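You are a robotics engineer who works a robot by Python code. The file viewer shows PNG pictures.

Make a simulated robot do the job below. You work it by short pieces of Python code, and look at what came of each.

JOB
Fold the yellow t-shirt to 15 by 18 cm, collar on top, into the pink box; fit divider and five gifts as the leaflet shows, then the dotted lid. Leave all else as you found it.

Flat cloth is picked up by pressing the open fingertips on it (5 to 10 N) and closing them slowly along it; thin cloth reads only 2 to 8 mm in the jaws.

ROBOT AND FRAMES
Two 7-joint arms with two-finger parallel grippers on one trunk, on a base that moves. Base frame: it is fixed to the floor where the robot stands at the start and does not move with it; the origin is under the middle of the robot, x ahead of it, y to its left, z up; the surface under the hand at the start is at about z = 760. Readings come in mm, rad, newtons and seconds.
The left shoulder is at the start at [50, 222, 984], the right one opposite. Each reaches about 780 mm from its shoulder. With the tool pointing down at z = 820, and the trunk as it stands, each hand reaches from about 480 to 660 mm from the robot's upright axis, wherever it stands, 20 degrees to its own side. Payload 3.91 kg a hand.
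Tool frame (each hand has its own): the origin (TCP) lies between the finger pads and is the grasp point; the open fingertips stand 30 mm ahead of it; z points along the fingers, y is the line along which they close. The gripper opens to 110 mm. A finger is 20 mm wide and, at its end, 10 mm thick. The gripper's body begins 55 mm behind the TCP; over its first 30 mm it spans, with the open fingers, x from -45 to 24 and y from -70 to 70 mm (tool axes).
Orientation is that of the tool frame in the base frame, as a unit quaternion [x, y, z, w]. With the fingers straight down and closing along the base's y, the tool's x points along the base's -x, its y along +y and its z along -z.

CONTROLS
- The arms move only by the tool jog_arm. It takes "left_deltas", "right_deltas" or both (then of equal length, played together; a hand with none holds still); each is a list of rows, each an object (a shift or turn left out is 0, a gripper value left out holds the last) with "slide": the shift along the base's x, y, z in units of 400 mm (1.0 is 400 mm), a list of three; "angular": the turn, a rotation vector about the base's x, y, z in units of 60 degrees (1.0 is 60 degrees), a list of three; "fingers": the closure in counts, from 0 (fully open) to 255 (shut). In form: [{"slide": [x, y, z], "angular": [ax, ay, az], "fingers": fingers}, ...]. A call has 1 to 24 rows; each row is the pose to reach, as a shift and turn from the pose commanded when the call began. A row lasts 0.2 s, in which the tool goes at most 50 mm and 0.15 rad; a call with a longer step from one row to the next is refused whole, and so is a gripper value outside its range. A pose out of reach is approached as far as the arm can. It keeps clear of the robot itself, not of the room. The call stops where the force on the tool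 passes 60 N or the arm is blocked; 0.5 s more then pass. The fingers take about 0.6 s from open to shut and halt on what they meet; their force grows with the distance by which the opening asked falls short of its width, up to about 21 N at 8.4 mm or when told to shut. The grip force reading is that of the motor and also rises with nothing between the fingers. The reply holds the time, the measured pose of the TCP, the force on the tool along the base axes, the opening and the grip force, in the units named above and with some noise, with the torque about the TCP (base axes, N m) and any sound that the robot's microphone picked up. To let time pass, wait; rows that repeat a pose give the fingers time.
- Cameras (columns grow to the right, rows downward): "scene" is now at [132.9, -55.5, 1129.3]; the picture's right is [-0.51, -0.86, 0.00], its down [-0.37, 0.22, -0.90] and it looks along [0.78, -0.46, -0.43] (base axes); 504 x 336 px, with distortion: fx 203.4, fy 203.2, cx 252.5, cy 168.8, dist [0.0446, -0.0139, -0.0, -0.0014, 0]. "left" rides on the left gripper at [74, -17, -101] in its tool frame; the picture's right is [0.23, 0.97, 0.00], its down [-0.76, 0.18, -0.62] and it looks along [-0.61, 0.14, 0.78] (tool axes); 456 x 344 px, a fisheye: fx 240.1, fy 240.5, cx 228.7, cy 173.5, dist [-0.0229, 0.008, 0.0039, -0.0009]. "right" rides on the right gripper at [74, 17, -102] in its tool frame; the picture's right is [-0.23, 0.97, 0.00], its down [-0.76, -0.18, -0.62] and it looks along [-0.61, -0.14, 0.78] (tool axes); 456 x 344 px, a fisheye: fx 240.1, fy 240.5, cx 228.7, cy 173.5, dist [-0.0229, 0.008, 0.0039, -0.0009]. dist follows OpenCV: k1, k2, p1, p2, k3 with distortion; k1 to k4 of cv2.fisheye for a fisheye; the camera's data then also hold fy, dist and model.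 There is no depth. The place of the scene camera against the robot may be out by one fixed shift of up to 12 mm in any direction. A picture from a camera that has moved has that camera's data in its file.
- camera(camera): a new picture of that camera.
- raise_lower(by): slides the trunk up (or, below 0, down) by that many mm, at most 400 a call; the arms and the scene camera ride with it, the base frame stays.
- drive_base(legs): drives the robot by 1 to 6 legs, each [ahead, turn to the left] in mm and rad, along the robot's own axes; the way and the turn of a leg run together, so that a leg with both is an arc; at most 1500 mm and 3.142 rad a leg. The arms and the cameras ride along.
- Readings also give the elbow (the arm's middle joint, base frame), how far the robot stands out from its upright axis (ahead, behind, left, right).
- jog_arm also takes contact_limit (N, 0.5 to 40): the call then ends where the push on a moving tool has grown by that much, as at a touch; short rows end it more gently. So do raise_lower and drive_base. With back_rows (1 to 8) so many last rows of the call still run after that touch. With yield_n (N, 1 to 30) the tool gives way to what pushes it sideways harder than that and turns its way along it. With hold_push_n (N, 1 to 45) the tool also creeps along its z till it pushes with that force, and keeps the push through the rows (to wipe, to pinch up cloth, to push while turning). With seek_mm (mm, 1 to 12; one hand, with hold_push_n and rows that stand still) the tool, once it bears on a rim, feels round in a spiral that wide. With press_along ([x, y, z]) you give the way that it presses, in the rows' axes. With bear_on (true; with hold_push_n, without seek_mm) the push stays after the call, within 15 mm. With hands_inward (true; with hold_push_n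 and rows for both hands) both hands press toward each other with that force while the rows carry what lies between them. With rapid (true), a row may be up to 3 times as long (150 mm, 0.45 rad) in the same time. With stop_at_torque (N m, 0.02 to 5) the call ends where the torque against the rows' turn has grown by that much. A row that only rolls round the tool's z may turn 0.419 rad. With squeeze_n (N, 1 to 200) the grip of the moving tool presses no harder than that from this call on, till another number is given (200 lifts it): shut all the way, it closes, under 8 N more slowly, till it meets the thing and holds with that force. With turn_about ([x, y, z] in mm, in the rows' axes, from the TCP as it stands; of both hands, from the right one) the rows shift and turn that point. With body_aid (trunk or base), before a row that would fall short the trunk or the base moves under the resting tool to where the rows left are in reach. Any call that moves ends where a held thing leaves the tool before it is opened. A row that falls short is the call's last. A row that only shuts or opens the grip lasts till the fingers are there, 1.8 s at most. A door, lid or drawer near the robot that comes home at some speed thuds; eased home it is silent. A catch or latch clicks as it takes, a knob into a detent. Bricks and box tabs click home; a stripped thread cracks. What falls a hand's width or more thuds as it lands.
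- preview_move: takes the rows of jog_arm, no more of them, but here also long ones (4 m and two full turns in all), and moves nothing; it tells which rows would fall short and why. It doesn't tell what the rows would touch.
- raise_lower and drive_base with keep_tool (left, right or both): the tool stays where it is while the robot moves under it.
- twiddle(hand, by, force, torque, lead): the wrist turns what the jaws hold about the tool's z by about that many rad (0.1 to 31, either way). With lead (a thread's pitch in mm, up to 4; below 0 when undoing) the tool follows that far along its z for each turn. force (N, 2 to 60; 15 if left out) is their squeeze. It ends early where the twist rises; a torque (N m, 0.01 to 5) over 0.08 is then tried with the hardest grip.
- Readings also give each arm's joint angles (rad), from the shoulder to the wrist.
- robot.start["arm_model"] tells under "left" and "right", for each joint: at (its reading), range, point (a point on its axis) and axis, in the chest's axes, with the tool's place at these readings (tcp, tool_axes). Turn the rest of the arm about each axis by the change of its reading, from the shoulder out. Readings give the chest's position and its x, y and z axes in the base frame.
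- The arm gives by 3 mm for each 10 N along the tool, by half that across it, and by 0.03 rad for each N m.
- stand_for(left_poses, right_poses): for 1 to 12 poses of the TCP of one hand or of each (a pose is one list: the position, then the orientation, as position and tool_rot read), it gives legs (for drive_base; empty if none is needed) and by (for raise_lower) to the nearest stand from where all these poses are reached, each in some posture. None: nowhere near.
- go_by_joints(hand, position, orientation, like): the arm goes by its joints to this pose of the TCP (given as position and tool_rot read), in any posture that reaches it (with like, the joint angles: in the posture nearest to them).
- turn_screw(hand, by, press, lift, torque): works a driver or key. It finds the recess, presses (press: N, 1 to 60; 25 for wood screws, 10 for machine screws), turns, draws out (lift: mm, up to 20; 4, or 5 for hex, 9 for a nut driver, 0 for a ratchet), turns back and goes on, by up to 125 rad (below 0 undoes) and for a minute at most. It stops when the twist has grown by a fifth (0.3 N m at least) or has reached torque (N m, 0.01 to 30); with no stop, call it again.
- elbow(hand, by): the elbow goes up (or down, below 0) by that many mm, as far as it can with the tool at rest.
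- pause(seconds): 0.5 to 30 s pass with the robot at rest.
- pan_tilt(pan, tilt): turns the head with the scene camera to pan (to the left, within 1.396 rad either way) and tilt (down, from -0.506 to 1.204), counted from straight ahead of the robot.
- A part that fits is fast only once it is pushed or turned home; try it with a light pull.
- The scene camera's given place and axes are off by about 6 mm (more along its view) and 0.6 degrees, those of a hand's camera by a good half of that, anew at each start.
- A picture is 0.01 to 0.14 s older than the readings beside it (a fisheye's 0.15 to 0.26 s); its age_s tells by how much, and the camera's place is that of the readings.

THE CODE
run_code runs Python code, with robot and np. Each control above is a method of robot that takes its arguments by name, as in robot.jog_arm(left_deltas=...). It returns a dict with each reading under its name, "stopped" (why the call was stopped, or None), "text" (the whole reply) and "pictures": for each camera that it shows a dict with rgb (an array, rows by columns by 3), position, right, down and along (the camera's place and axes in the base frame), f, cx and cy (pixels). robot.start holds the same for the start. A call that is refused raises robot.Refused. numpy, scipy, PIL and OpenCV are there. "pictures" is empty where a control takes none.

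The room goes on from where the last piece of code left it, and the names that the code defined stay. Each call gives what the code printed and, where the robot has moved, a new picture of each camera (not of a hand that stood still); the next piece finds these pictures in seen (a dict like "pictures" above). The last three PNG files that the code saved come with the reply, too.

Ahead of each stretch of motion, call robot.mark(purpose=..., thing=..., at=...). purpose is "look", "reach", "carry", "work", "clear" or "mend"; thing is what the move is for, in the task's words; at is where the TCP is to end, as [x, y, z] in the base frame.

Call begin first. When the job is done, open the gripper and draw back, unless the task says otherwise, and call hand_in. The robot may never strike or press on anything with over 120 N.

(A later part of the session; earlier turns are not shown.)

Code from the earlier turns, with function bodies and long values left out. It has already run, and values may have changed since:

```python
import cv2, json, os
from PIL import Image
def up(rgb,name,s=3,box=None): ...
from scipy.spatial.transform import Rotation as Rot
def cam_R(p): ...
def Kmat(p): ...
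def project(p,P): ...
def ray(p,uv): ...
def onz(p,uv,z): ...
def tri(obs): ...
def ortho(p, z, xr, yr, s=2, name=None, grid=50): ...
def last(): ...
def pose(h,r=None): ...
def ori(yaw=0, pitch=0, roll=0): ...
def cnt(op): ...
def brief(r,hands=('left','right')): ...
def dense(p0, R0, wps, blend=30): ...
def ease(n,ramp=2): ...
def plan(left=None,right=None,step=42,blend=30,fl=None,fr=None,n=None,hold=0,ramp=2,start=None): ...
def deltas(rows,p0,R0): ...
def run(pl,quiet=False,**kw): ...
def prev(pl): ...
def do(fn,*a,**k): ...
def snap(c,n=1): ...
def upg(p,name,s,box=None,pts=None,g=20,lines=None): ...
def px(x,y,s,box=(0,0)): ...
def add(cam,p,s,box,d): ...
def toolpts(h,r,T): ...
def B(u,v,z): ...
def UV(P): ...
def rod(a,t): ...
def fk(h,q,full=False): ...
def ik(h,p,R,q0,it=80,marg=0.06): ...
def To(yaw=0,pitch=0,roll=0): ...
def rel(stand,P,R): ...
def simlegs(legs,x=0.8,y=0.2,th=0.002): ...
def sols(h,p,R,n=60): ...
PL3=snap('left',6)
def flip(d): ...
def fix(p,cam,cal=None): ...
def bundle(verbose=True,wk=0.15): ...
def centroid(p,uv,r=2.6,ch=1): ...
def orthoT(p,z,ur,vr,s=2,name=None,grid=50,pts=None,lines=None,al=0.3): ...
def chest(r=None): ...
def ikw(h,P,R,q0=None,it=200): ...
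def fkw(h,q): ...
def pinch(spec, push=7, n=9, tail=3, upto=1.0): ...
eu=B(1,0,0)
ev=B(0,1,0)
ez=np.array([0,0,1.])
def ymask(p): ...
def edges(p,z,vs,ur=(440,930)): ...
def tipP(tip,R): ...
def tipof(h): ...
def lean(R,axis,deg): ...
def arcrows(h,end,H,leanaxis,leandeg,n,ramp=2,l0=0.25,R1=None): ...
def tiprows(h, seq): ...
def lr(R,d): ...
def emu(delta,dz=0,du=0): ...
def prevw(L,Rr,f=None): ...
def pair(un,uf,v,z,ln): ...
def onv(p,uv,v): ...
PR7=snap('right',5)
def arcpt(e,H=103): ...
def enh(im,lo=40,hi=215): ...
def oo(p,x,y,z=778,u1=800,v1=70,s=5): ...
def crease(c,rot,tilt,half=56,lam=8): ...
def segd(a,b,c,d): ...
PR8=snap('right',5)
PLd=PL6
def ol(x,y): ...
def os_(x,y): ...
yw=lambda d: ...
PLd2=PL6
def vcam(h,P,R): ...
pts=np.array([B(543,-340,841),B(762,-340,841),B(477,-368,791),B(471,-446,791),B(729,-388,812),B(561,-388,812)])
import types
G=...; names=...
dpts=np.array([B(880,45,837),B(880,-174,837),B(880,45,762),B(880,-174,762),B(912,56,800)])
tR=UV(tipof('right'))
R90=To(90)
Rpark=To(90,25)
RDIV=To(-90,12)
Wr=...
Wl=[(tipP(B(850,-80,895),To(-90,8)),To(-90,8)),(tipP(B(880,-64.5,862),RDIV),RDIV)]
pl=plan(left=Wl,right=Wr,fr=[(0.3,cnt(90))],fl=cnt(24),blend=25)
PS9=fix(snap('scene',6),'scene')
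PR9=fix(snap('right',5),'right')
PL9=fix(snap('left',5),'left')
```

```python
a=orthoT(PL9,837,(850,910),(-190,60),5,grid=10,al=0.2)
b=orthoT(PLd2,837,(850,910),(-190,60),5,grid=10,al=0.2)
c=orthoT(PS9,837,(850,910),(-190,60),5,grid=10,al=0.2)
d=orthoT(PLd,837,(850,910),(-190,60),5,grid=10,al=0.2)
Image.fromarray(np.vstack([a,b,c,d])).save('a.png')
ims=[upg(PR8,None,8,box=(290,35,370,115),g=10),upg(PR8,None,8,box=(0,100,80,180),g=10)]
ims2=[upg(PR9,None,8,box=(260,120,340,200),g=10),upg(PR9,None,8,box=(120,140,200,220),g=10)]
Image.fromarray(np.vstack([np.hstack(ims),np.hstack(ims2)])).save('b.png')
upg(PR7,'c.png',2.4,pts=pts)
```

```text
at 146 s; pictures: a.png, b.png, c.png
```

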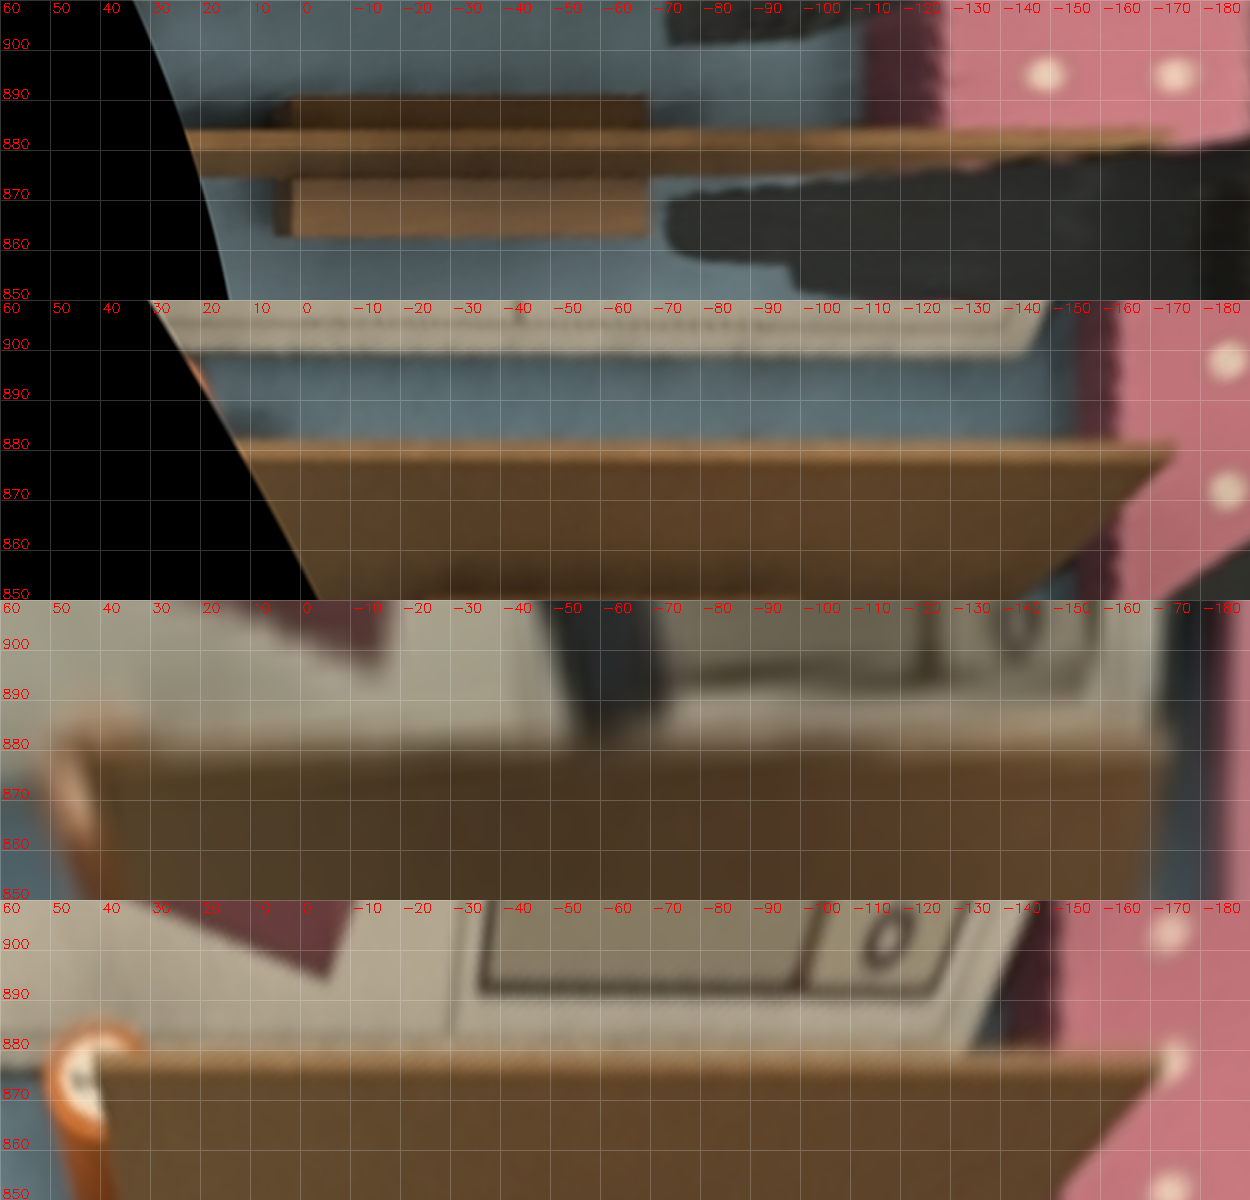

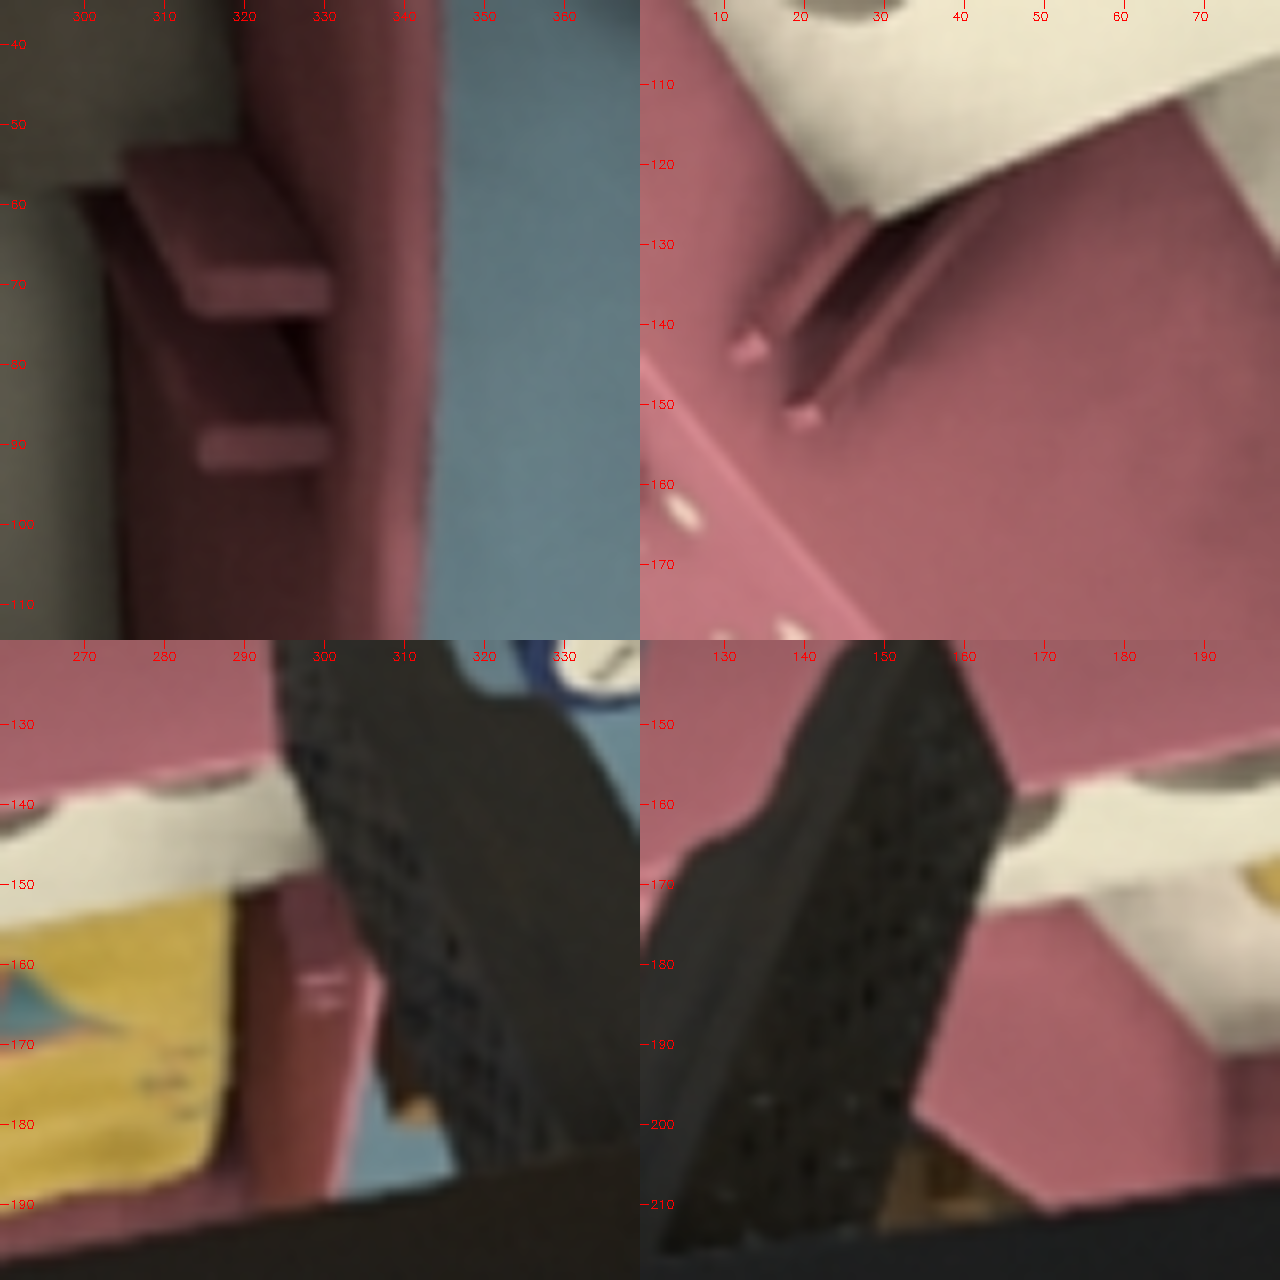

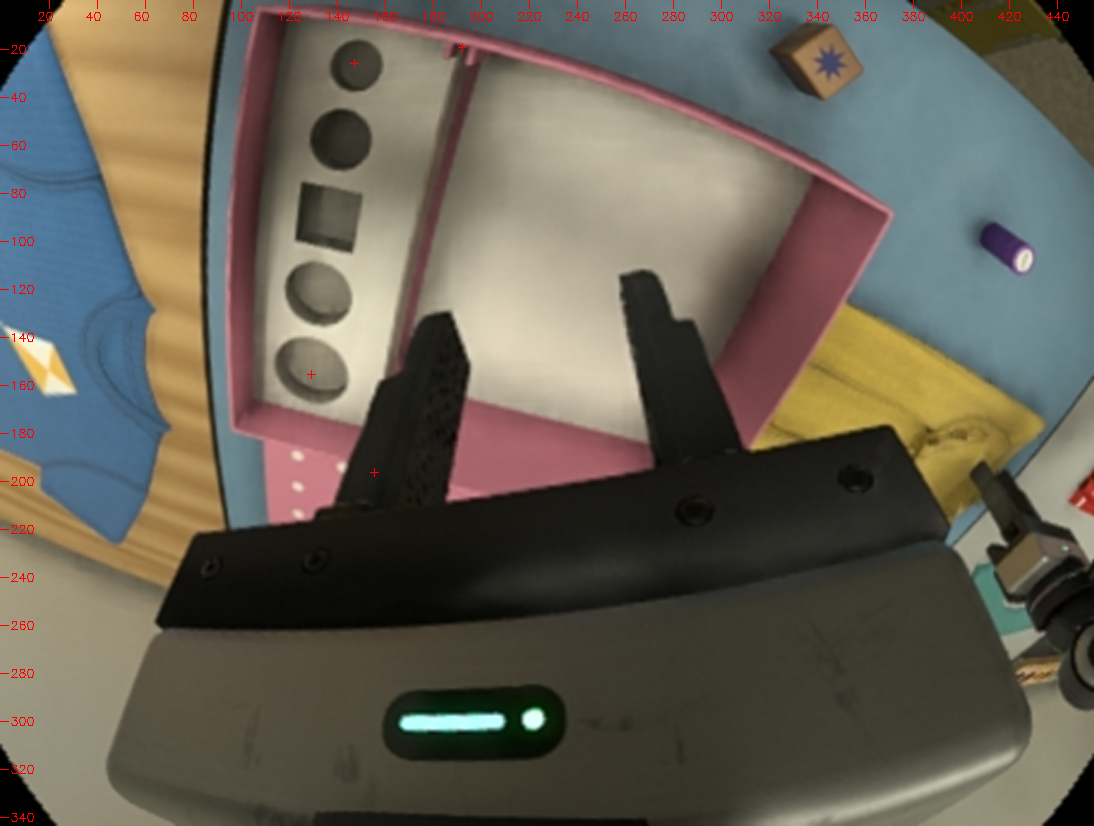

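```python
def fromortho(p,u,v,z): return project(p,B(u,v,z))[0]
for nm,obs in {'near right rib':[(PR8,(322,71)),(PR9,(299.5,162))],'near left rib':[(PR8,(322.5,90.2)),(PR9,(300,164.8))]}.items():
    x_,res=tri([(p,np.array(q,float)) for p,q in obs]); print(nm,UV(x_).round(1),res)
for z in (828,831,834):
    print(z,[UV(onz(PR8,np.array([q],float),z)[0]).round(1).tolist() for q in [(313,73.5),(330.5,73.5),(313,68),(314.5,87.5),(330.5,87.5),(314.5,93),(13.2,143),(20,151.5)]])
    print('   ',[UV(onz(PR7,np.array([q],float),z)[0]).round(1).tolist() for q in [(185.5,23),(195.5,25.5)]])
for z in (831,833,835,837):
    print(z,[UV(onz(p,np.array([fromortho(p,u,v,837)]),z)[0]).round(1).tolist() for p,u,v in [(PL9,882.2,-60),(PLd2,880,-60),(PLd,878,-60),(PL9,882.5,-175),(PLd2,880,-175),(PLd,878,42)]])
ims=[upg(PR7,None,10,box=(160,0,220,50),g=10),upg(PS9,None,10,box=(335,150,395,200),g=10)]
ims2=[upg(PS9,None,10,box=(355,230,415,280),g=10),upg(PLd,None,10,box=(0,0,60,50),g=10)]
a=orthoT(PLd,834,(820,900),(0,80),8,grid=10,al=0.2); b=orthoT(PL3,834,(820,900),(0,80),8,grid=10,al=0.2)
Image.fromarray(np.hstack([a,b])).save('a.png')
Image.fromarray(np.vstack([np.hstack(ims),np.hstack(ims2)])).save('b.png')
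print(UV(PLd['position']),UV(PLd2['position']),UV(PL9['position']),UV(PR8['position']),UV(PR7['position']))
upg(PLd,'c.png',2.2)
```

```text
near right rib [ 547.7 -344.8  831.9] [[3.7, -0.1], [-1.1, 0.0]]
near left rib [ 547.  -335.7  831.6] [[4.8, -0.2], [-1.5, 0.0]]
828 [[552.2, -342.2, 828.0], [544.5, -341.7, 828.0], [552.1, -344.7, 828.0], [551.8, -335.4, 828.0], [544.5, -334.9, 828.0], [551.9, -332.6, 828.0], [760.1, -345.6, 828.0], [759.8, -336.2, 828.0]]
    [[548.9, -346.9, 828.0], [549.1, -337.1, 828.0]]
831 [[552.9, -343.6, 831.0], [545.4, -343.1, 831.0], [552.8, -346.0, 831.0], [552.5, -337.0, 831.0], [545.4, -336.5, 831.0], [552.5, -334.3, 831.0], [754.0, -346.9, 831.0], [753.7, -337.8, 831.0]]
    [[548.6, -346.5, 831.0], [548.9, -336.8, 831.0]]
834 [[553.5, -345.0, 834.0], [546.2, -344.5, 834.0], [553.4, -347.3, 834.0], [553.1, -338.6, 834.0], [546.2, -338.1, 834.0], [553.2, -336.0, 834.0], [747.9, -348.1, 834.0], [747.7, -339.3, 834.0]]
    [[548.4, -346.0, 834.0], [548.6, -336.5, 834.0]]
831 [[883.0, -64.2, 831.0], [883.6, -60.4, 831.0], [884.1, -61.9, 831.0], [883.3, -184.0, 831.0], [883.7, -178.9, 831.0], [884.1, 43.2, 831.0]]
833 [[882.7, -62.8, 833.0], [882.4, -60.3, 833.0], [882.0, -61.2, 833.0], [883.0, -181.0, 833.0], [882.4, -177.6, 833.0], [882.0, 42.8, 833.0]]
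835 [[882.5, -61.4, 835.0], [881.2, -60.1, 835.0], [880.0, -60.6, 835.0], [882.8, -178.0, 835.0], [881.2, -176.3, 835.0], [880.0, 42.4, 835.0]]
837 [[882.2, -60.0, 837.0], [880.0, -60.0, 837.0], [878.0, -60.0, 837.0], [882.5, -175.0, 837.0], [880.0, -175.0, 837.0], [878.0, 42.0, 837.0]]
[ 674.44    2.05 1037.1 ] [ 760.81  -47.48 1032.6 ] [864.12  39.04 979.39] [ 571.62 -384.91  920.9 ] [ 529.13 -310.6  1061.2 ]
at 146 s; pictures: a.png, b.png, c.png
```

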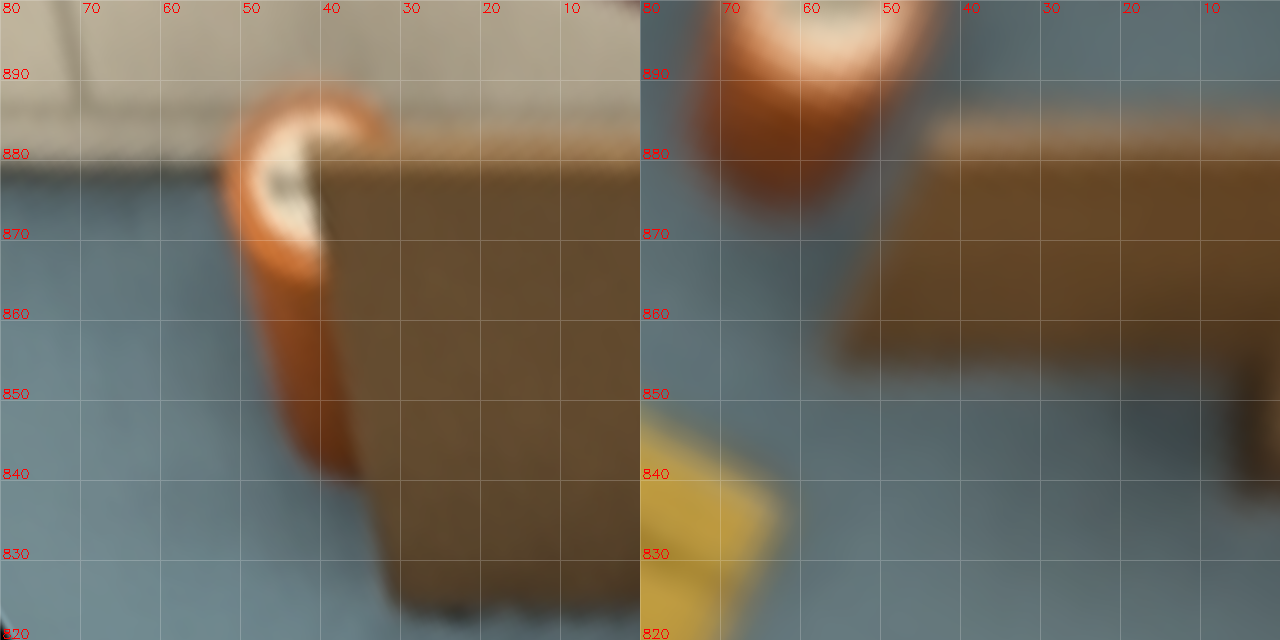

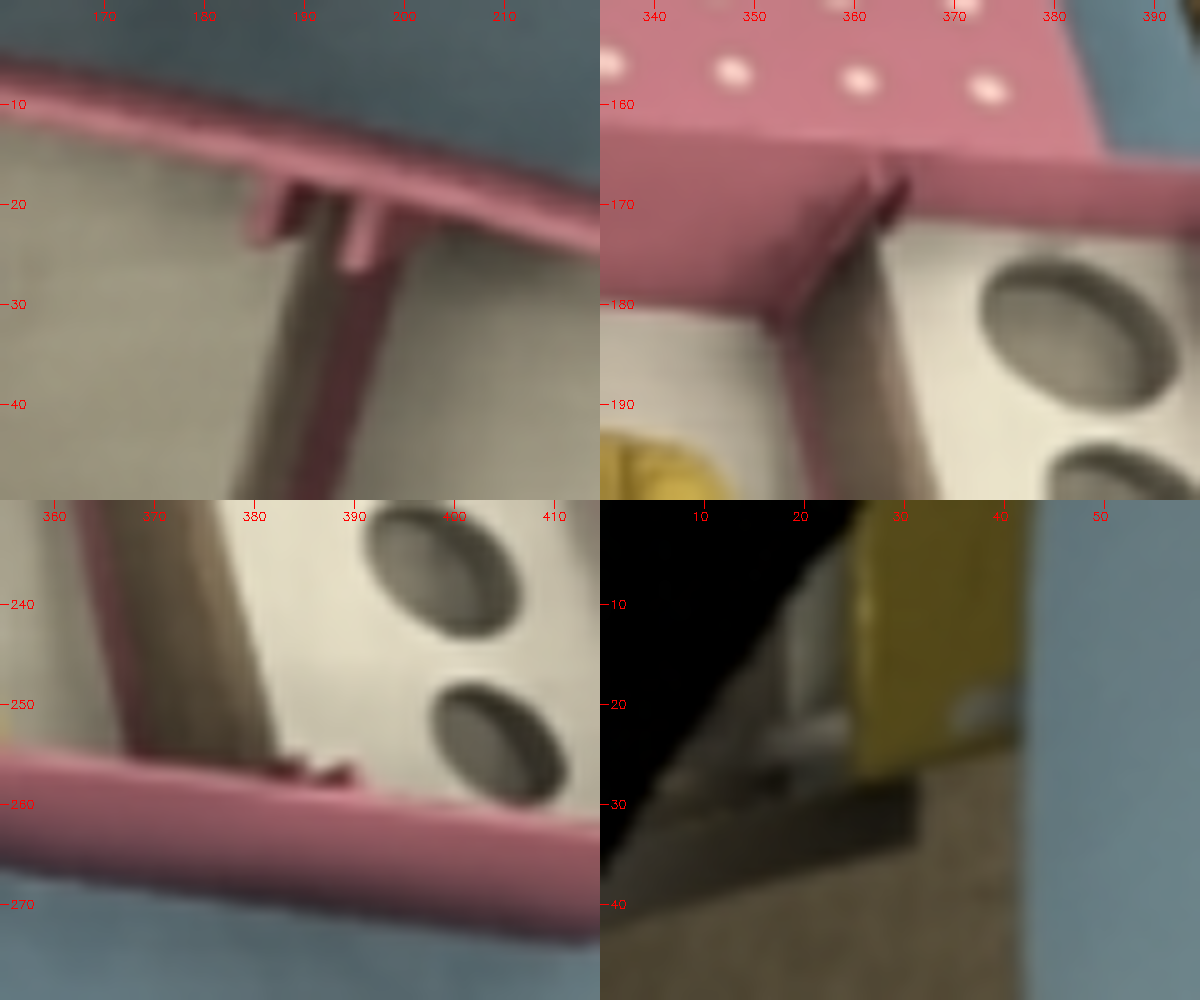

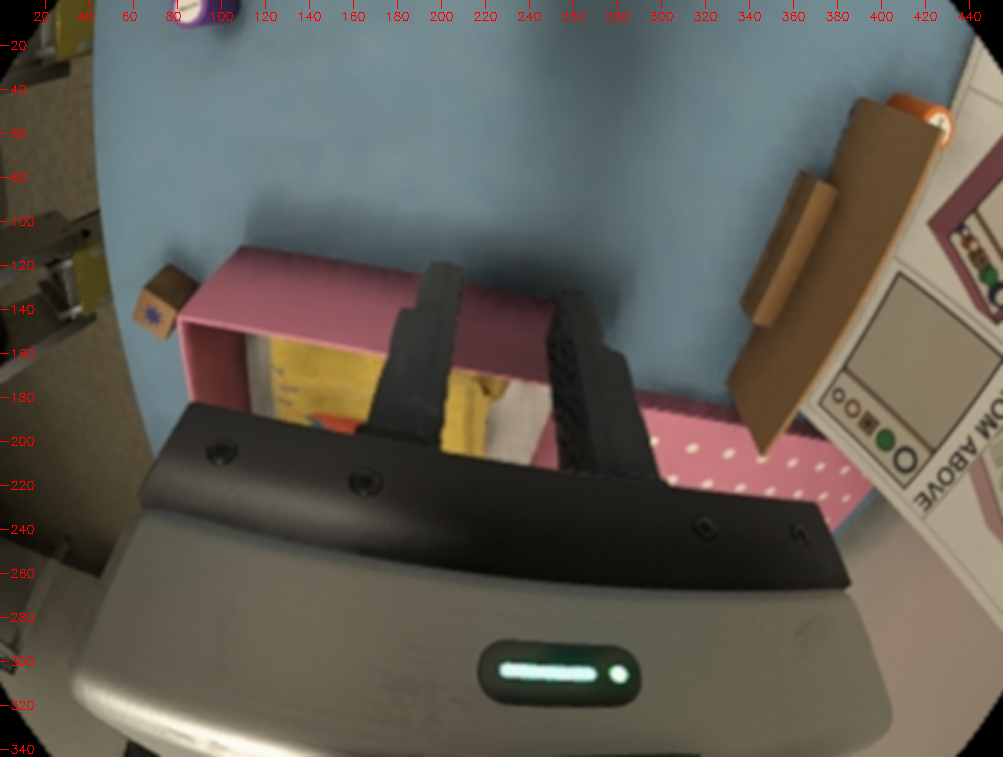

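```python
def orthoP(p,o,ea,eb,ar,br,s,grid=10,al=0.2,name=None):
    # picture of the plane o+a*ea+b*eb; a grows to the right, b grows upward
    A_=ar[0]+np.arange(int((ar[1]-ar[0])*s))/s; B_=br[1]-np.arange(int((br[1]-br[0])*s))/s
    Bm,Am=np.meshgrid(B_,A_,indexing='ij')
    Pw=np.asarray(o)+Am.ravel()[:,None]*np.asarray(ea)+Bm.ravel()[:,None]*np.asarray(eb)
    uv=project(p,Pw).reshape(Am.shape+(2,)).astype(np.float32)
    im=cv2.remap(np.asarray(p['rgb']),uv[...,0],uv[...,1],cv2.INTER_CUBIC); ov=im.copy()
    f=lambda a,b:(int(round((a-ar[0])*s)),int(round((br[1]-b)*s)))
    As=range(int(np.ceil(ar[0]/grid))*grid,int(ar[1])+1,grid); Bs=range(int(np.ceil(br[0]/grid))*grid,int(br[1])+1,grid)
    for a in As: cv2.line(ov,f(a,br[0]),f(a,br[1]),(255,255,255),1)
    for b in Bs: cv2.line(ov,f(ar[0],b),f(ar[1],b),(255,255,255),1)
    im=cv2.addWeighted(ov,al,im,1-al,0)
    for a in As: cv2.putText(im,str(a),(f(a,0)[0]+2,12),0,0.4,(255,0,0),1)
    for b in Bs: cv2.putText(im,str(b),(2,f(0,b)[1]-2),0,0.4,(255,0,0),1)
    if name: Image.fromarray(im).save(name)
    return im
Image.fromarray(np.vstack([orthoP(p,B(880.7,0,0),-ev,ez,(-60,190),(750,845),4.5) for p in (PLd,PLd2,PL3)])).save('a.png')
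Image.fromarray(np.hstack([orthoT(p,841,(530,780),(-440,-310),4,grid=10,al=0.2) for p in (PR7,PR8,PR9)])).save('b.png')
Image.fromarray(np.hstack([orthoT(p,841,(530,780),(-260,-130),4,grid=10,al=0.2) for p in (PLd,PLd2,PR7)])).save('c.png')
```

```text
at 146 s; pictures: a.png, b.png, c.png
```

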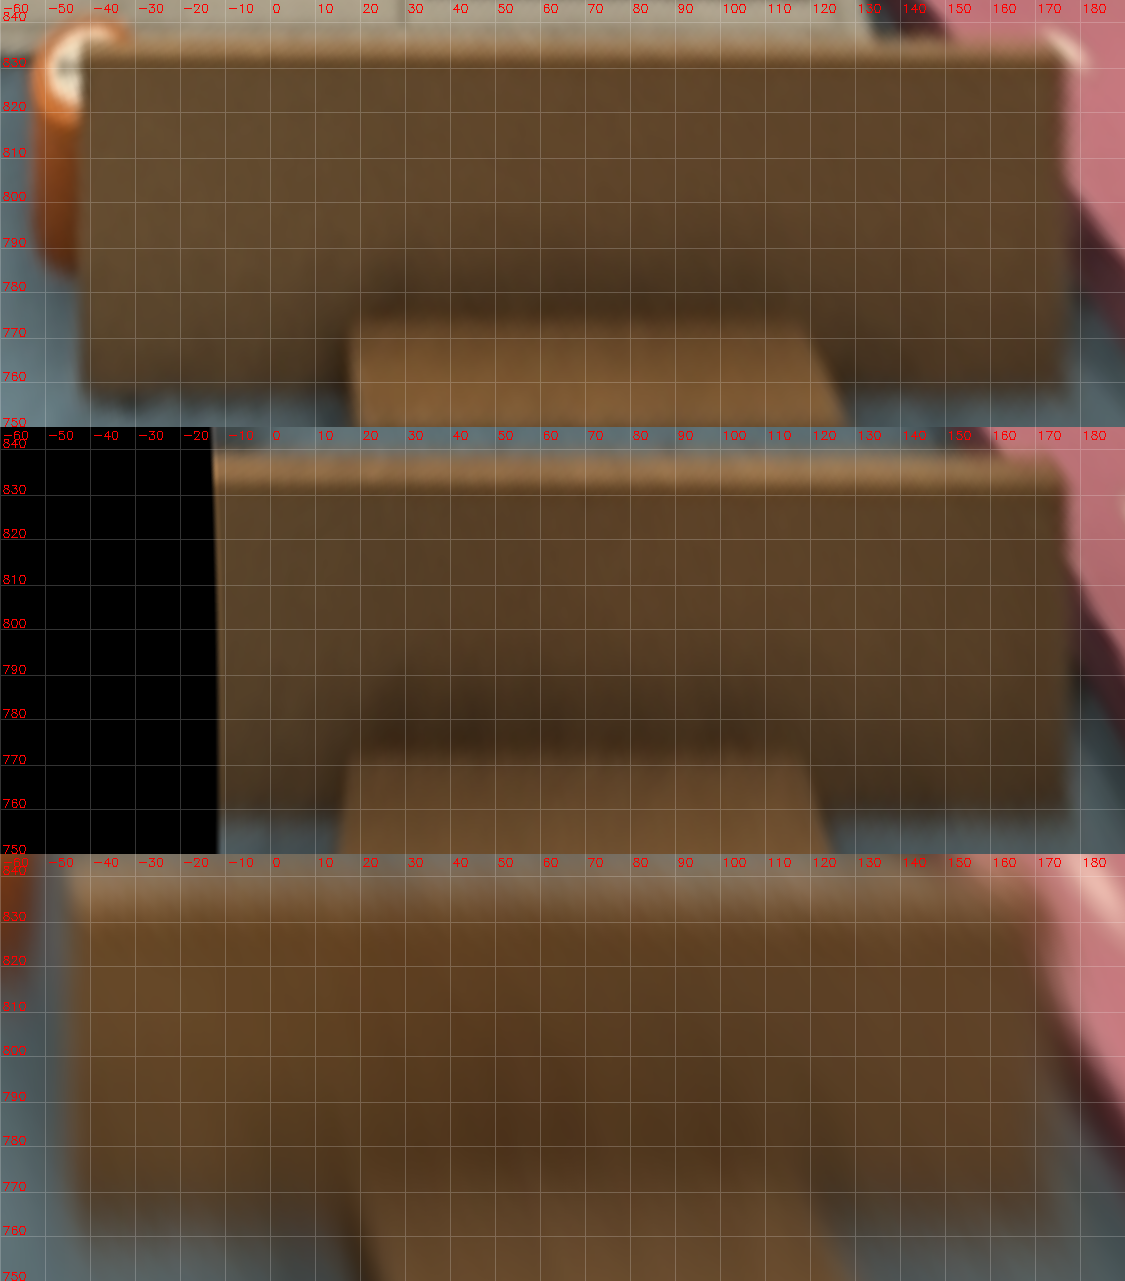

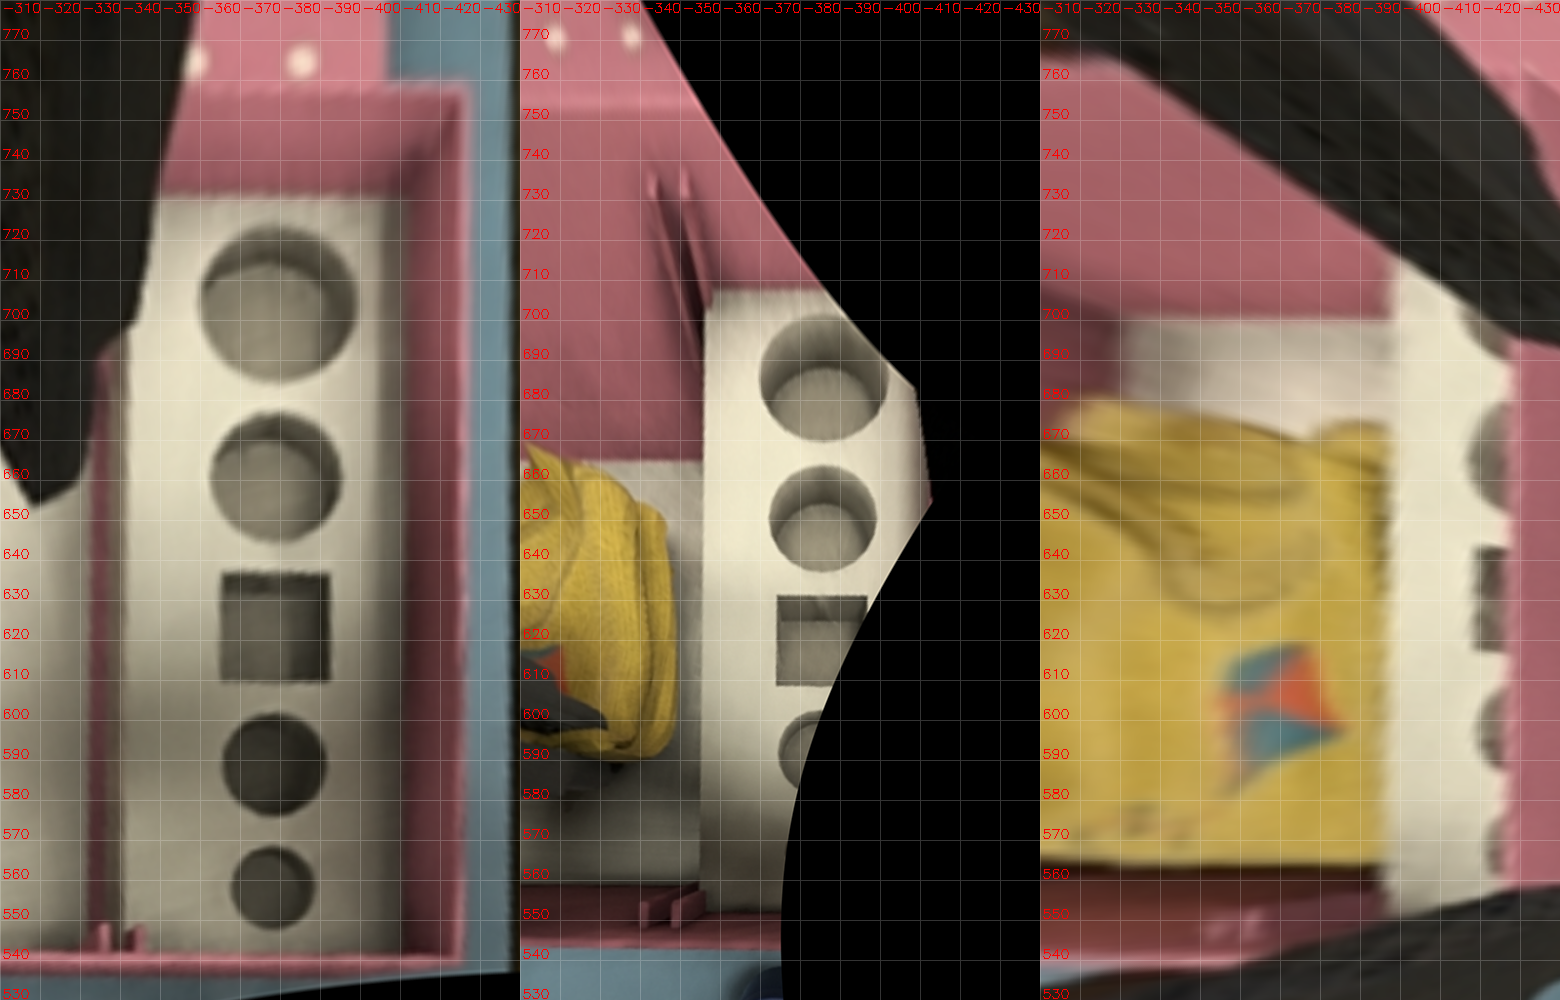

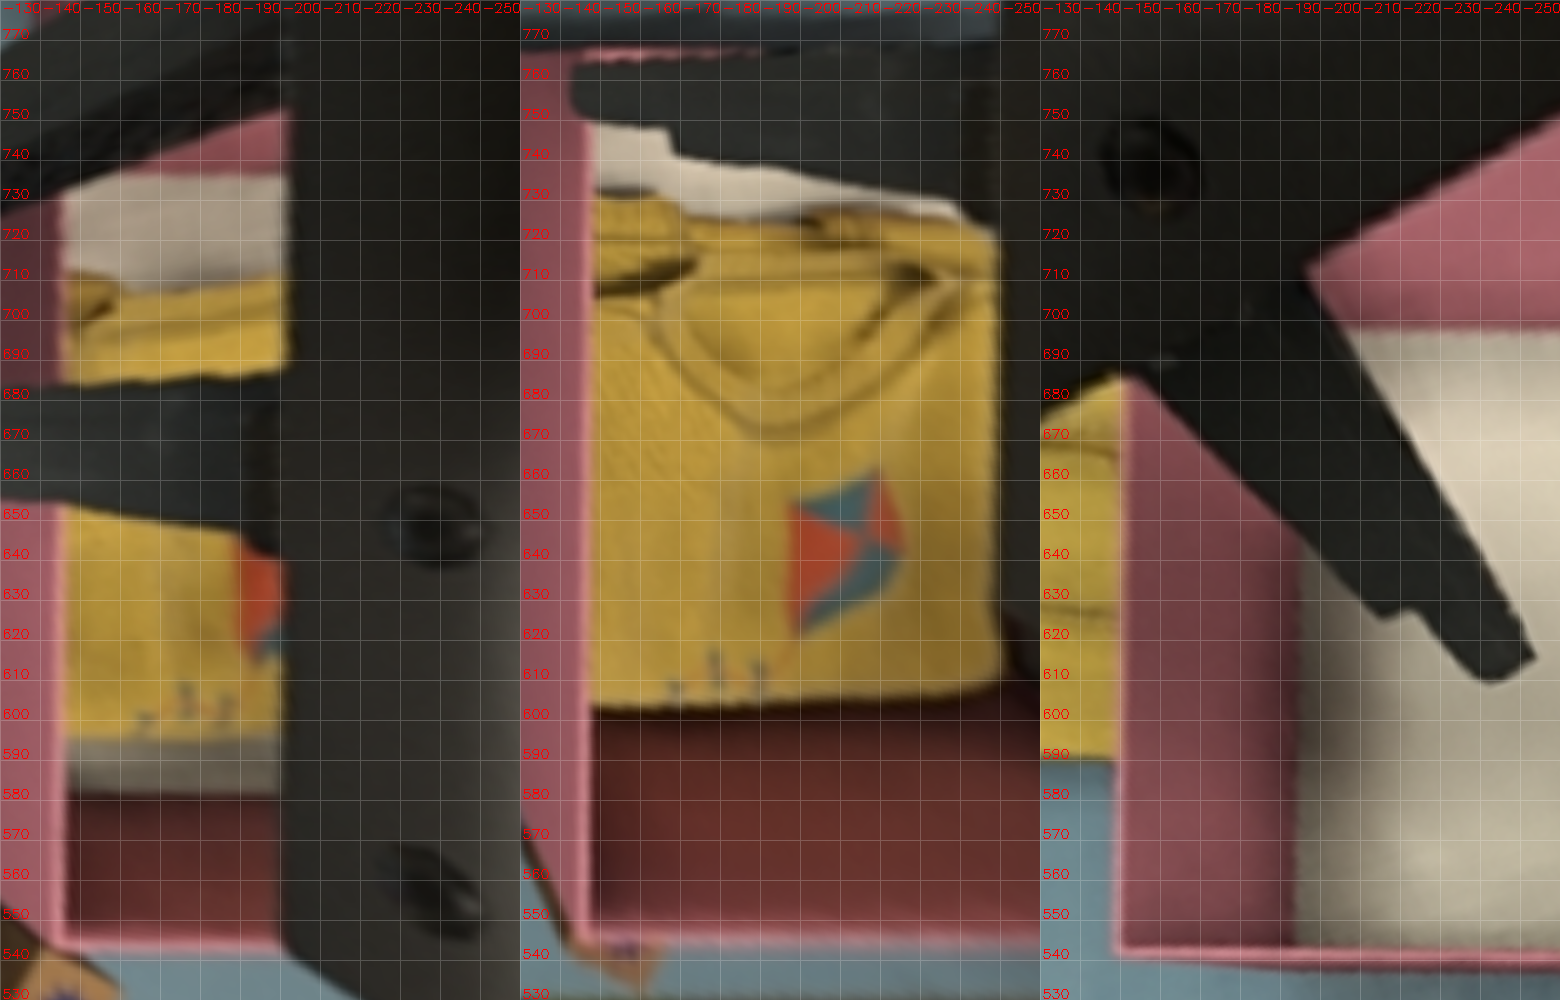

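```python
Pg=tipP(B(882.3,-67.2,816.5),RDIV)
robot.mark(purpose='reach',thing='divider',at=np.round(Pg,1).tolist())
rows=[(tipP(B(882,-66.5,850),RDIV),RDIV,cnt(22)),(tipP(B(882.3,-67.2,831),RDIV),RDIV,cnt(22)),(tipP(B(882.3,-67.2,819),RDIV),RDIV,cnt(20)),(Pg,RDIV,cnt(16)),(Pg,RDIV,255)]
r=run({'left':rows},squeeze_n=200)
print(UV(tipof('left')))
PL10=fix(snap('left',4),'left'); upg(PL10,'a.png',2.4)
```

```text
t 147.0 stopped: None
left [846.5, -255.9, 845.9] z [-0.046, -0.207, -0.977] y [0.975, -0.223, 0.001] F [-0.6, 0.1, 1.5] op 3.4 g 20.3 q [1.326, 0.045, -1.553, 0.538, 1.632, -1.264, -1.11] el [633.0, -43.0, 1093.0]
  | left joints allow a turn about the tool's z of: [1.745, -4.014]
base [251.9, -178.5, -0.229] chest [253.3, -175.6, 1165.2]
[882.25 -67.59 816.58]
at 147 s; pictures: scene, left, a.png
```

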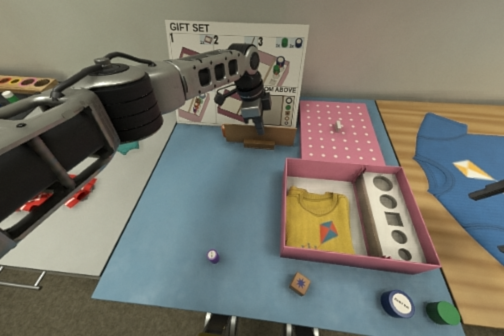

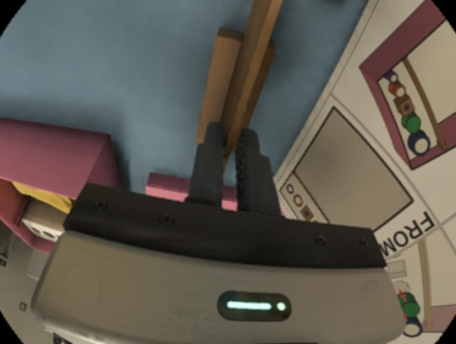

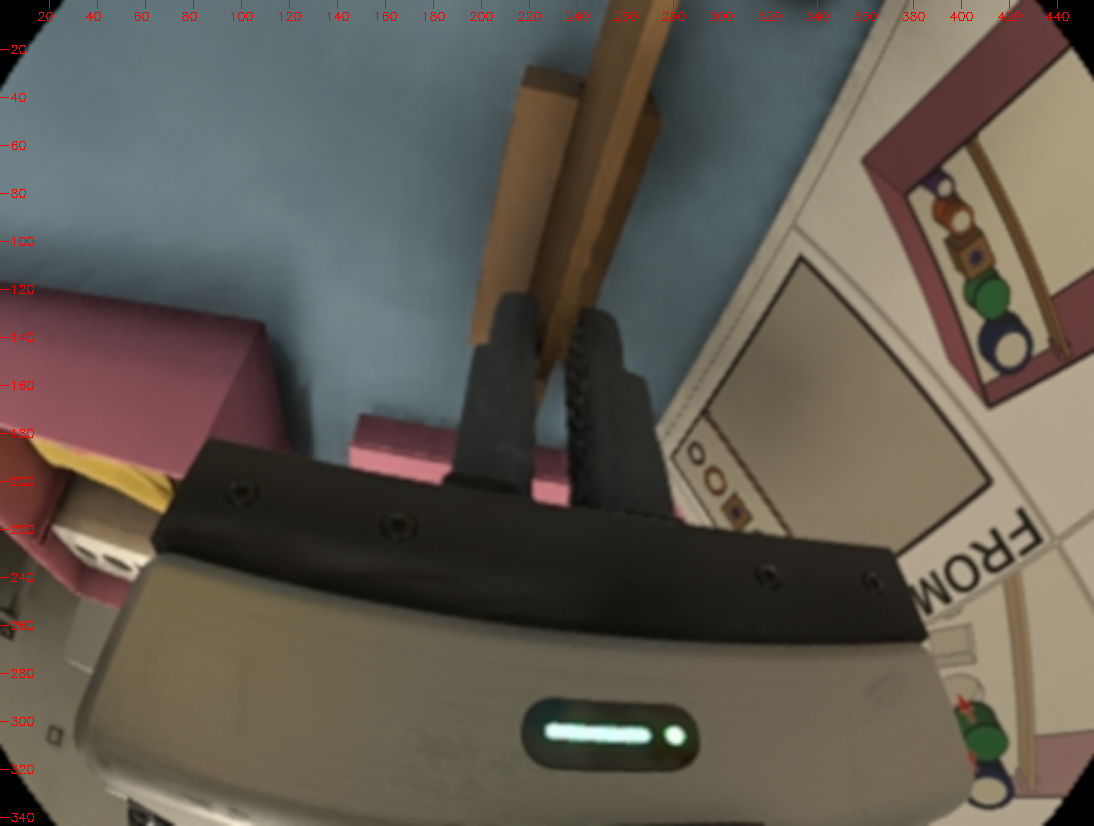

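```python
PgD,RgD=pose('left'); tg=UV(tipof('left'))
def Ry(deg): return Rot.from_euler('z',deg,degrees=True)*RDIV
Wl=[(tipP(B(882.3,-67.2,850),RDIV),RDIV),(tipP(B(872,-76,905),RDIV),RDIV),(tipP(B(825,-125,918),Ry(15)),Ry(15)),(tipP(B(730,-245,918),Ry(58)),Ry(58)),(tipP(B(656,-336,916),Ry(88)),Ry(88)),(tipP(B(653.4,-340.7,899),Ry(89.75)),Ry(89.75))]
pl=plan(left=Wl,right=[pose('right')],fr=0,blend=22,step=40) if False else plan(left=Wl,blend=22,step=40)
pl['right']=[(pose('right')[0],pose('right')[1],0)]*len(pl['left'])
pv=prev(pl)
Dl=[RgD.inv().apply(B(882.3,v_,760)-PgD) for v_ in (42,-176.5)]
for a,Ra,_ in pl['left']: print([UV(a+Ra.apply(d)).round(0).tolist() for d in Dl])
```

```text
18 rows; left hand would fall short: row 17, 18 (row 17: joint 2 at its end (1 is at the shoulder); short by 18.0 mm and 0.07 rad; no clear posture reaches the last pose from here; it does with the tool turned by [-0.244, 0.052, -0.052] rad about the base axes; with body_aid the robot looks for a place from which the rows are in reach)
[[882.0, 42.0, 773.0], [882.0, -176.0, 773.0]]
[[881.0, 42.0, 799.0], [881.0, -177.0, 798.0]]
[[874.0, 36.0, 836.0], [874.0, -183.0, 836.0]]
[[849.0, 19.0, 853.0], [867.0, -199.0, 852.0]]
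[[816.0, -5.0, 859.0], [858.0, -219.0, 858.0]]
[[785.0, -28.0, 862.0], [852.0, -236.0, 861.0]]
[[759.0, -52.0, 862.0], [849.0, -251.0, 861.0]]
[[733.0, -76.0, 862.0], [846.0, -263.0, 861.0]]
[[708.0, -102.0, 862.0], [842.0, -275.0, 861.0]]
[[683.0, -129.0, 862.0], [836.0, -285.0, 861.0]]
[[660.0, -157.0, 862.0], [830.0, -294.0, 861.0]]
[[637.0, -186.0, 862.0], [822.0, -302.0, 861.0]]
[[615.0, -217.0, 861.0], [812.0, -311.0, 861.0]]
[[594.0, -249.0, 861.0], [801.0, -320.0, 860.0]]
[[574.0, -282.0, 861.0], [788.0, -328.0, 860.0]]
[[556.0, -315.0, 860.0], [773.0, -336.0, 859.0]]
[[546.0, -334.0, 854.0], [764.0, -340.0, 853.0]]
[[544.0, -340.0, 843.0], [762.0, -341.0, 842.0]]
at 147 s; pictures: scene
```

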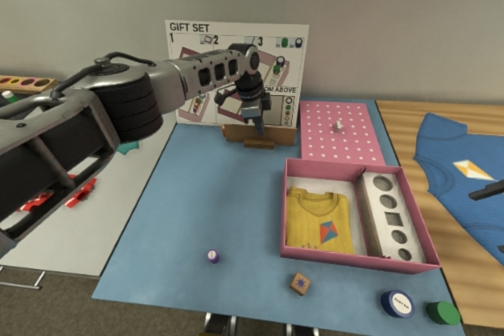

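```python
AX=np.array([251.9,-178.5,0.])
def turned(th,dz=0,ahead=0):
    # pose as the robot would see it after turning right by th degrees and raising the trunk by dz
    Rz=Rot.from_euler('z',th,degrees=True)
    return lambda P,R:(AX+Rz.apply(P-ahead*eu-AX)-dz*ez,Rz*R)
def reachq(h,W,f):
    out=[]
    r=robot.preview_move(**{h+'_deltas':deltas([f(P,R)+(None,) for P,R in W],*pose(h))}); return r['text'][:230]
Wseat=[(tipP(B(730,-200,918),Ry(58)),Ry(58)),(tipP(B(653.4,-340.7,916),Ry(89.75)),Ry(89.75)),(tipP(B(653.4,-340.7,812),Ry(89.75)),Ry(89.75)),(tipP(B(653.4,-360.7,812),Ry(89.75)),Ry(89.75))]
for th in (6,9,12,15,18): print(th,reachq('left',Wseat,turned(th)))
for th in (12,15,18):
  for yaw,pit,rol in ((0,10,-20),(-30,20,-10),(-45,25,0),(-20,15,-20)):
    R_=To(yaw,pit,rol); Wo=[(tipP(B(730,-150,918),R_),R_),(tipP(B(597,-388,880),R_),R_),(tipP(B(597,-388,818),R_),R_)]
    print(th,yaw,pit,rol,UV(R_.apply([0,0,1])).round(2),reachq('left',Wo,turned(th)))
```

```text
6 left hand would fall short: row 4 (row 4: joint 2 at its end (1 is at the shoulder); short by 13.0 mm and 0.0 rad; no clear posture reaches the last pose from here; it does with the tool turned by [-0.262, 0.035, -0.052] rad about
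9 every row is in reach
12 every row is in reach
15 every row is in reach
18 every row is in reach
12 0 10 -20 [ 0.16 -0.34 -0.93] every row is in reach
12 -30 20 -10 [ 0.2  -0.32 -0.93] every row is in reach
12 -45 25 0 [ 0.3  -0.3  -0.91] every row is in reach
12 -20 15 -20 [ 0.11 -0.4  -0.91] every row is in reach
15 0 10 -20 [ 0.16 -0.34 -0.93] every row is in reach
15 -30 20 -10 [ 0.2  -0.32 -0.93] every row is in reach
15 -45 25 0 [ 0.3  -0.3  -0.91] every row is in reach
15 -20 15 -20 [ 0.11 -0.4  -0.91] every row is in reach
18 0 10 -20 [ 0.16 -0.34 -0.93] every row is in reach
18 -30 20 -10 [ 0.2  -0.32 -0.93] every row is in reach
18 -45 25 0 [ 0.3  -0.3  -0.91] every row is in reach
18 -20 15 -20 [ 0.11 -0.4  -0.91] every row is in reach
at 147 s; pictures: scene
```

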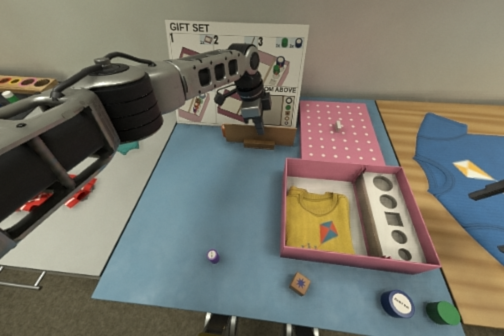

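```python
def chain(pick,place,Rp,Rq,zt=779,zs=818):
    return [(tipP(B(pick[0]+10,pick[1],850),Rp),Rp),(tipP(B(pick[0],pick[1],zt),Rp),Rp),(tipP(B(pick[0]+10,pick[1],862),Rp),Rp),(tipP(B(pick[0]+35,pick[1],872),Rp),Rp),(tipP(B(place[0],place[1],872),Rq),Rq),(tipP(B(place[0],place[1],zs),Rq),Rq)]
for th in (12,15):
  for nm,pk,pc,y0,y1 in (('blue',(477,-368),(729.5,-388),45,45),('blue',(477,-368),(729.5,-388),90,45),('green',(471,-446),(680,-388),60,30),('green',(471,-446),(680,-388),30,30),('brown',(488,-183),(636.6,-388),30,0),('brown',(488,-183),(636.6,-388),60,0),('purple',(520,5),(561,-388),60,0),('purple',(520,5),(561,-388),30,0)):
    print(th,nm,y0,y1,reachq('right',chain(pk,pc,To(y0),To(y1)),turned(th)))
  for yaw,pit in ((0,15),(-30,15),(-45,20),(0,0)):
    R_=To(yaw,pit); print(th,'orange',yaw,pit,reachq('left',[(tipP(B(900,56,860),R_),R_),(tipP(B(912,56,785),R_),R_)],turned(th)))
```

```text
12 blue 45 45 every row is in reach
12 blue 90 45 every row is in reach
12 green 60 30 every row is in reach
12 green 30 30 every row is in reach
12 brown 30 0 every row is in reach
12 brown 60 0 every row is in reach
12 purple 60 0 right hand would fall short: row 1, 3, 4 (row 1: the arm would meet the other arm; short by 6.0 mm and 0.0 rad; another posture of the arm reaches the last pose; with body_aid the robot looks for a place from which the rows are in
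12 purple 30 0 right hand would fall short: row 1, 3, 4 (row 1: the arm would meet the other arm; short by 6.0 mm and 0.017 rad; another posture of the arm reaches the last pose; with body_aid the robot looks for a place from which the rows are 
12 orange 0 15 every row is in reach
12 orange -30 15 every row is in reach
12 orange -45 20 every row is in reach
12 orange 0 0 every row is in reach
15 blue 45 45 every row is in reach
15 blue 90 45 every row is in reach
15 green 60 30 every row is in reach
15 green 30 30 every row is in reach
15 brown 30 0 every row is in reach
15 brown 60 0 every row is in reach
15 purple 60 0 right hand would fall short: row 1, 3, 4, 5 (row 1: the arm would meet the other arm; short by 14.0 mm and 0.017 rad; another posture of the arm reaches the last pose; with body_aid the robot looks for a place from which the rows 
15 purple 30 0 right hand would fall short: row 1, 3, 4, 5 (row 1: the arm would meet the other arm; short by 14.0 mm and 0.017 rad; another posture of the arm reaches the last pose; with body_aid the robot looks for a place from which the rows 
15 orange 0 15 every row is in reach
15 orange -30 15 every row is in reach
15 orange -45 20 every row is in reach
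15 orange 0 0 every row is in reach
at 147 s; pictures: scene
```

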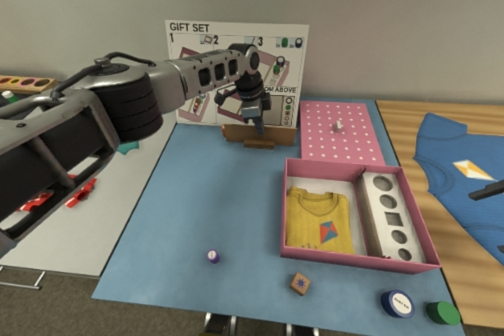

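```python
Pe,Re=turned(13)(tipP(B(653.4,-340.7,914),Ry(89.75)),Ry(89.75))
Wl=[(tipP(B(882.3,-67.2,850),RDIV),RDIV),(tipP(B(872,-74,905),RDIV),RDIV),(tipP(B(820,-120,916),Ry(20)),Ry(20)),(tipP(B(750,-190,916),Ry(62)),Ry(62)),(Pe,Re)]
pl=plan(left=Wl,blend=22,step=40)
pl['right']=[(pose('right')[0],pose('right')[1],0)]*len(pl['left'])
pv=prev(pl)
for a,Ra,_ in pl['left']: print([UV(a+Ra.apply(d)).round(0).tolist() for d in Dl])
if 'every row' in pv['text']:
    robot.mark(purpose='carry',thing='divider',at=np.round(tipP(B(653.4,-340.7,914),Ry(89.75)),1).tolist())
    r=run(pl)
    PR10=fix(snap('right',4),'right')
```

```text
20 rows; every row is in reach
[[882.0, 42.0, 773.0], [882.0, -176.0, 773.0]]
[[881.0, 42.0, 798.0], [881.0, -177.0, 798.0]]
[[874.0, 37.0, 836.0], [875.0, -181.0, 835.0]]
[[853.0, 26.0, 851.0], [869.0, -192.0, 850.0]]
[[823.0, 9.0, 855.0], [864.0, -206.0, 854.0]]
[[794.0, -9.0, 858.0], [859.0, -218.0, 858.0]]
[[769.0, -26.0, 860.0], [858.0, -226.0, 859.0]]
[[747.0, -43.0, 860.0], [858.0, -231.0, 859.0]]
[[725.0, -61.0, 860.0], [857.0, -235.0, 859.0]]
[[705.0, -80.0, 860.0], [856.0, -238.0, 859.0]]
[[685.0, -100.0, 860.0], [853.0, -240.0, 859.0]]
[[667.0, -121.0, 860.0], [850.0, -241.0, 859.0]]
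[[650.0, -143.0, 860.0], [845.0, -241.0, 859.0]]
[[636.0, -165.0, 859.0], [841.0, -239.0, 859.0]]
[[624.0, -187.0, 859.0], [836.0, -238.0, 858.0]]
[[612.0, -209.0, 859.0], [829.0, -235.0, 858.0]]
[[603.0, -232.0, 859.0], [821.0, -233.0, 858.0]]
[[594.0, -254.0, 858.0], [811.0, -230.0, 857.0]]
[[589.0, -269.0, 858.0], [804.0, -229.0, 857.0]]
[[587.0, -277.0, 858.0], [800.0, -228.0, 857.0]]
t 151.5 stopped: None
left [614.6, -400.3, 943.4] z [0.207, 0.002, -0.978] y [0.002, 1.0, 0.002] F [1.3, 0.7, 0.8] op 3.4 g 20.9 q [1.578, -0.215, -1.702, 1.33, 1.405, -1.491, 1.792] el [613.0, -117.0, 1165.0]
right [484.9, -641.3, 911.9] z [0.093, 0.41, -0.907] y [-0.974, 0.227, 0.003] F [0.7, 0.7, 1.5] op 110.0 g 0.0 q [1.007, 1.613, -1.299, 1.819, 1.974, -1.223, -1.501] el [191.0, -696.0, 1167.0]
  | left joints allow a turn about the tool's z of: [4.712, -1.222]
  | right joints allow a turn about the tool's z of: [4.363, -1.396]
base [251.9, -178.4, -0.229] chest [253.4, -175.5, 1165.7]
at 151 s; pictures: scene, right, left
```

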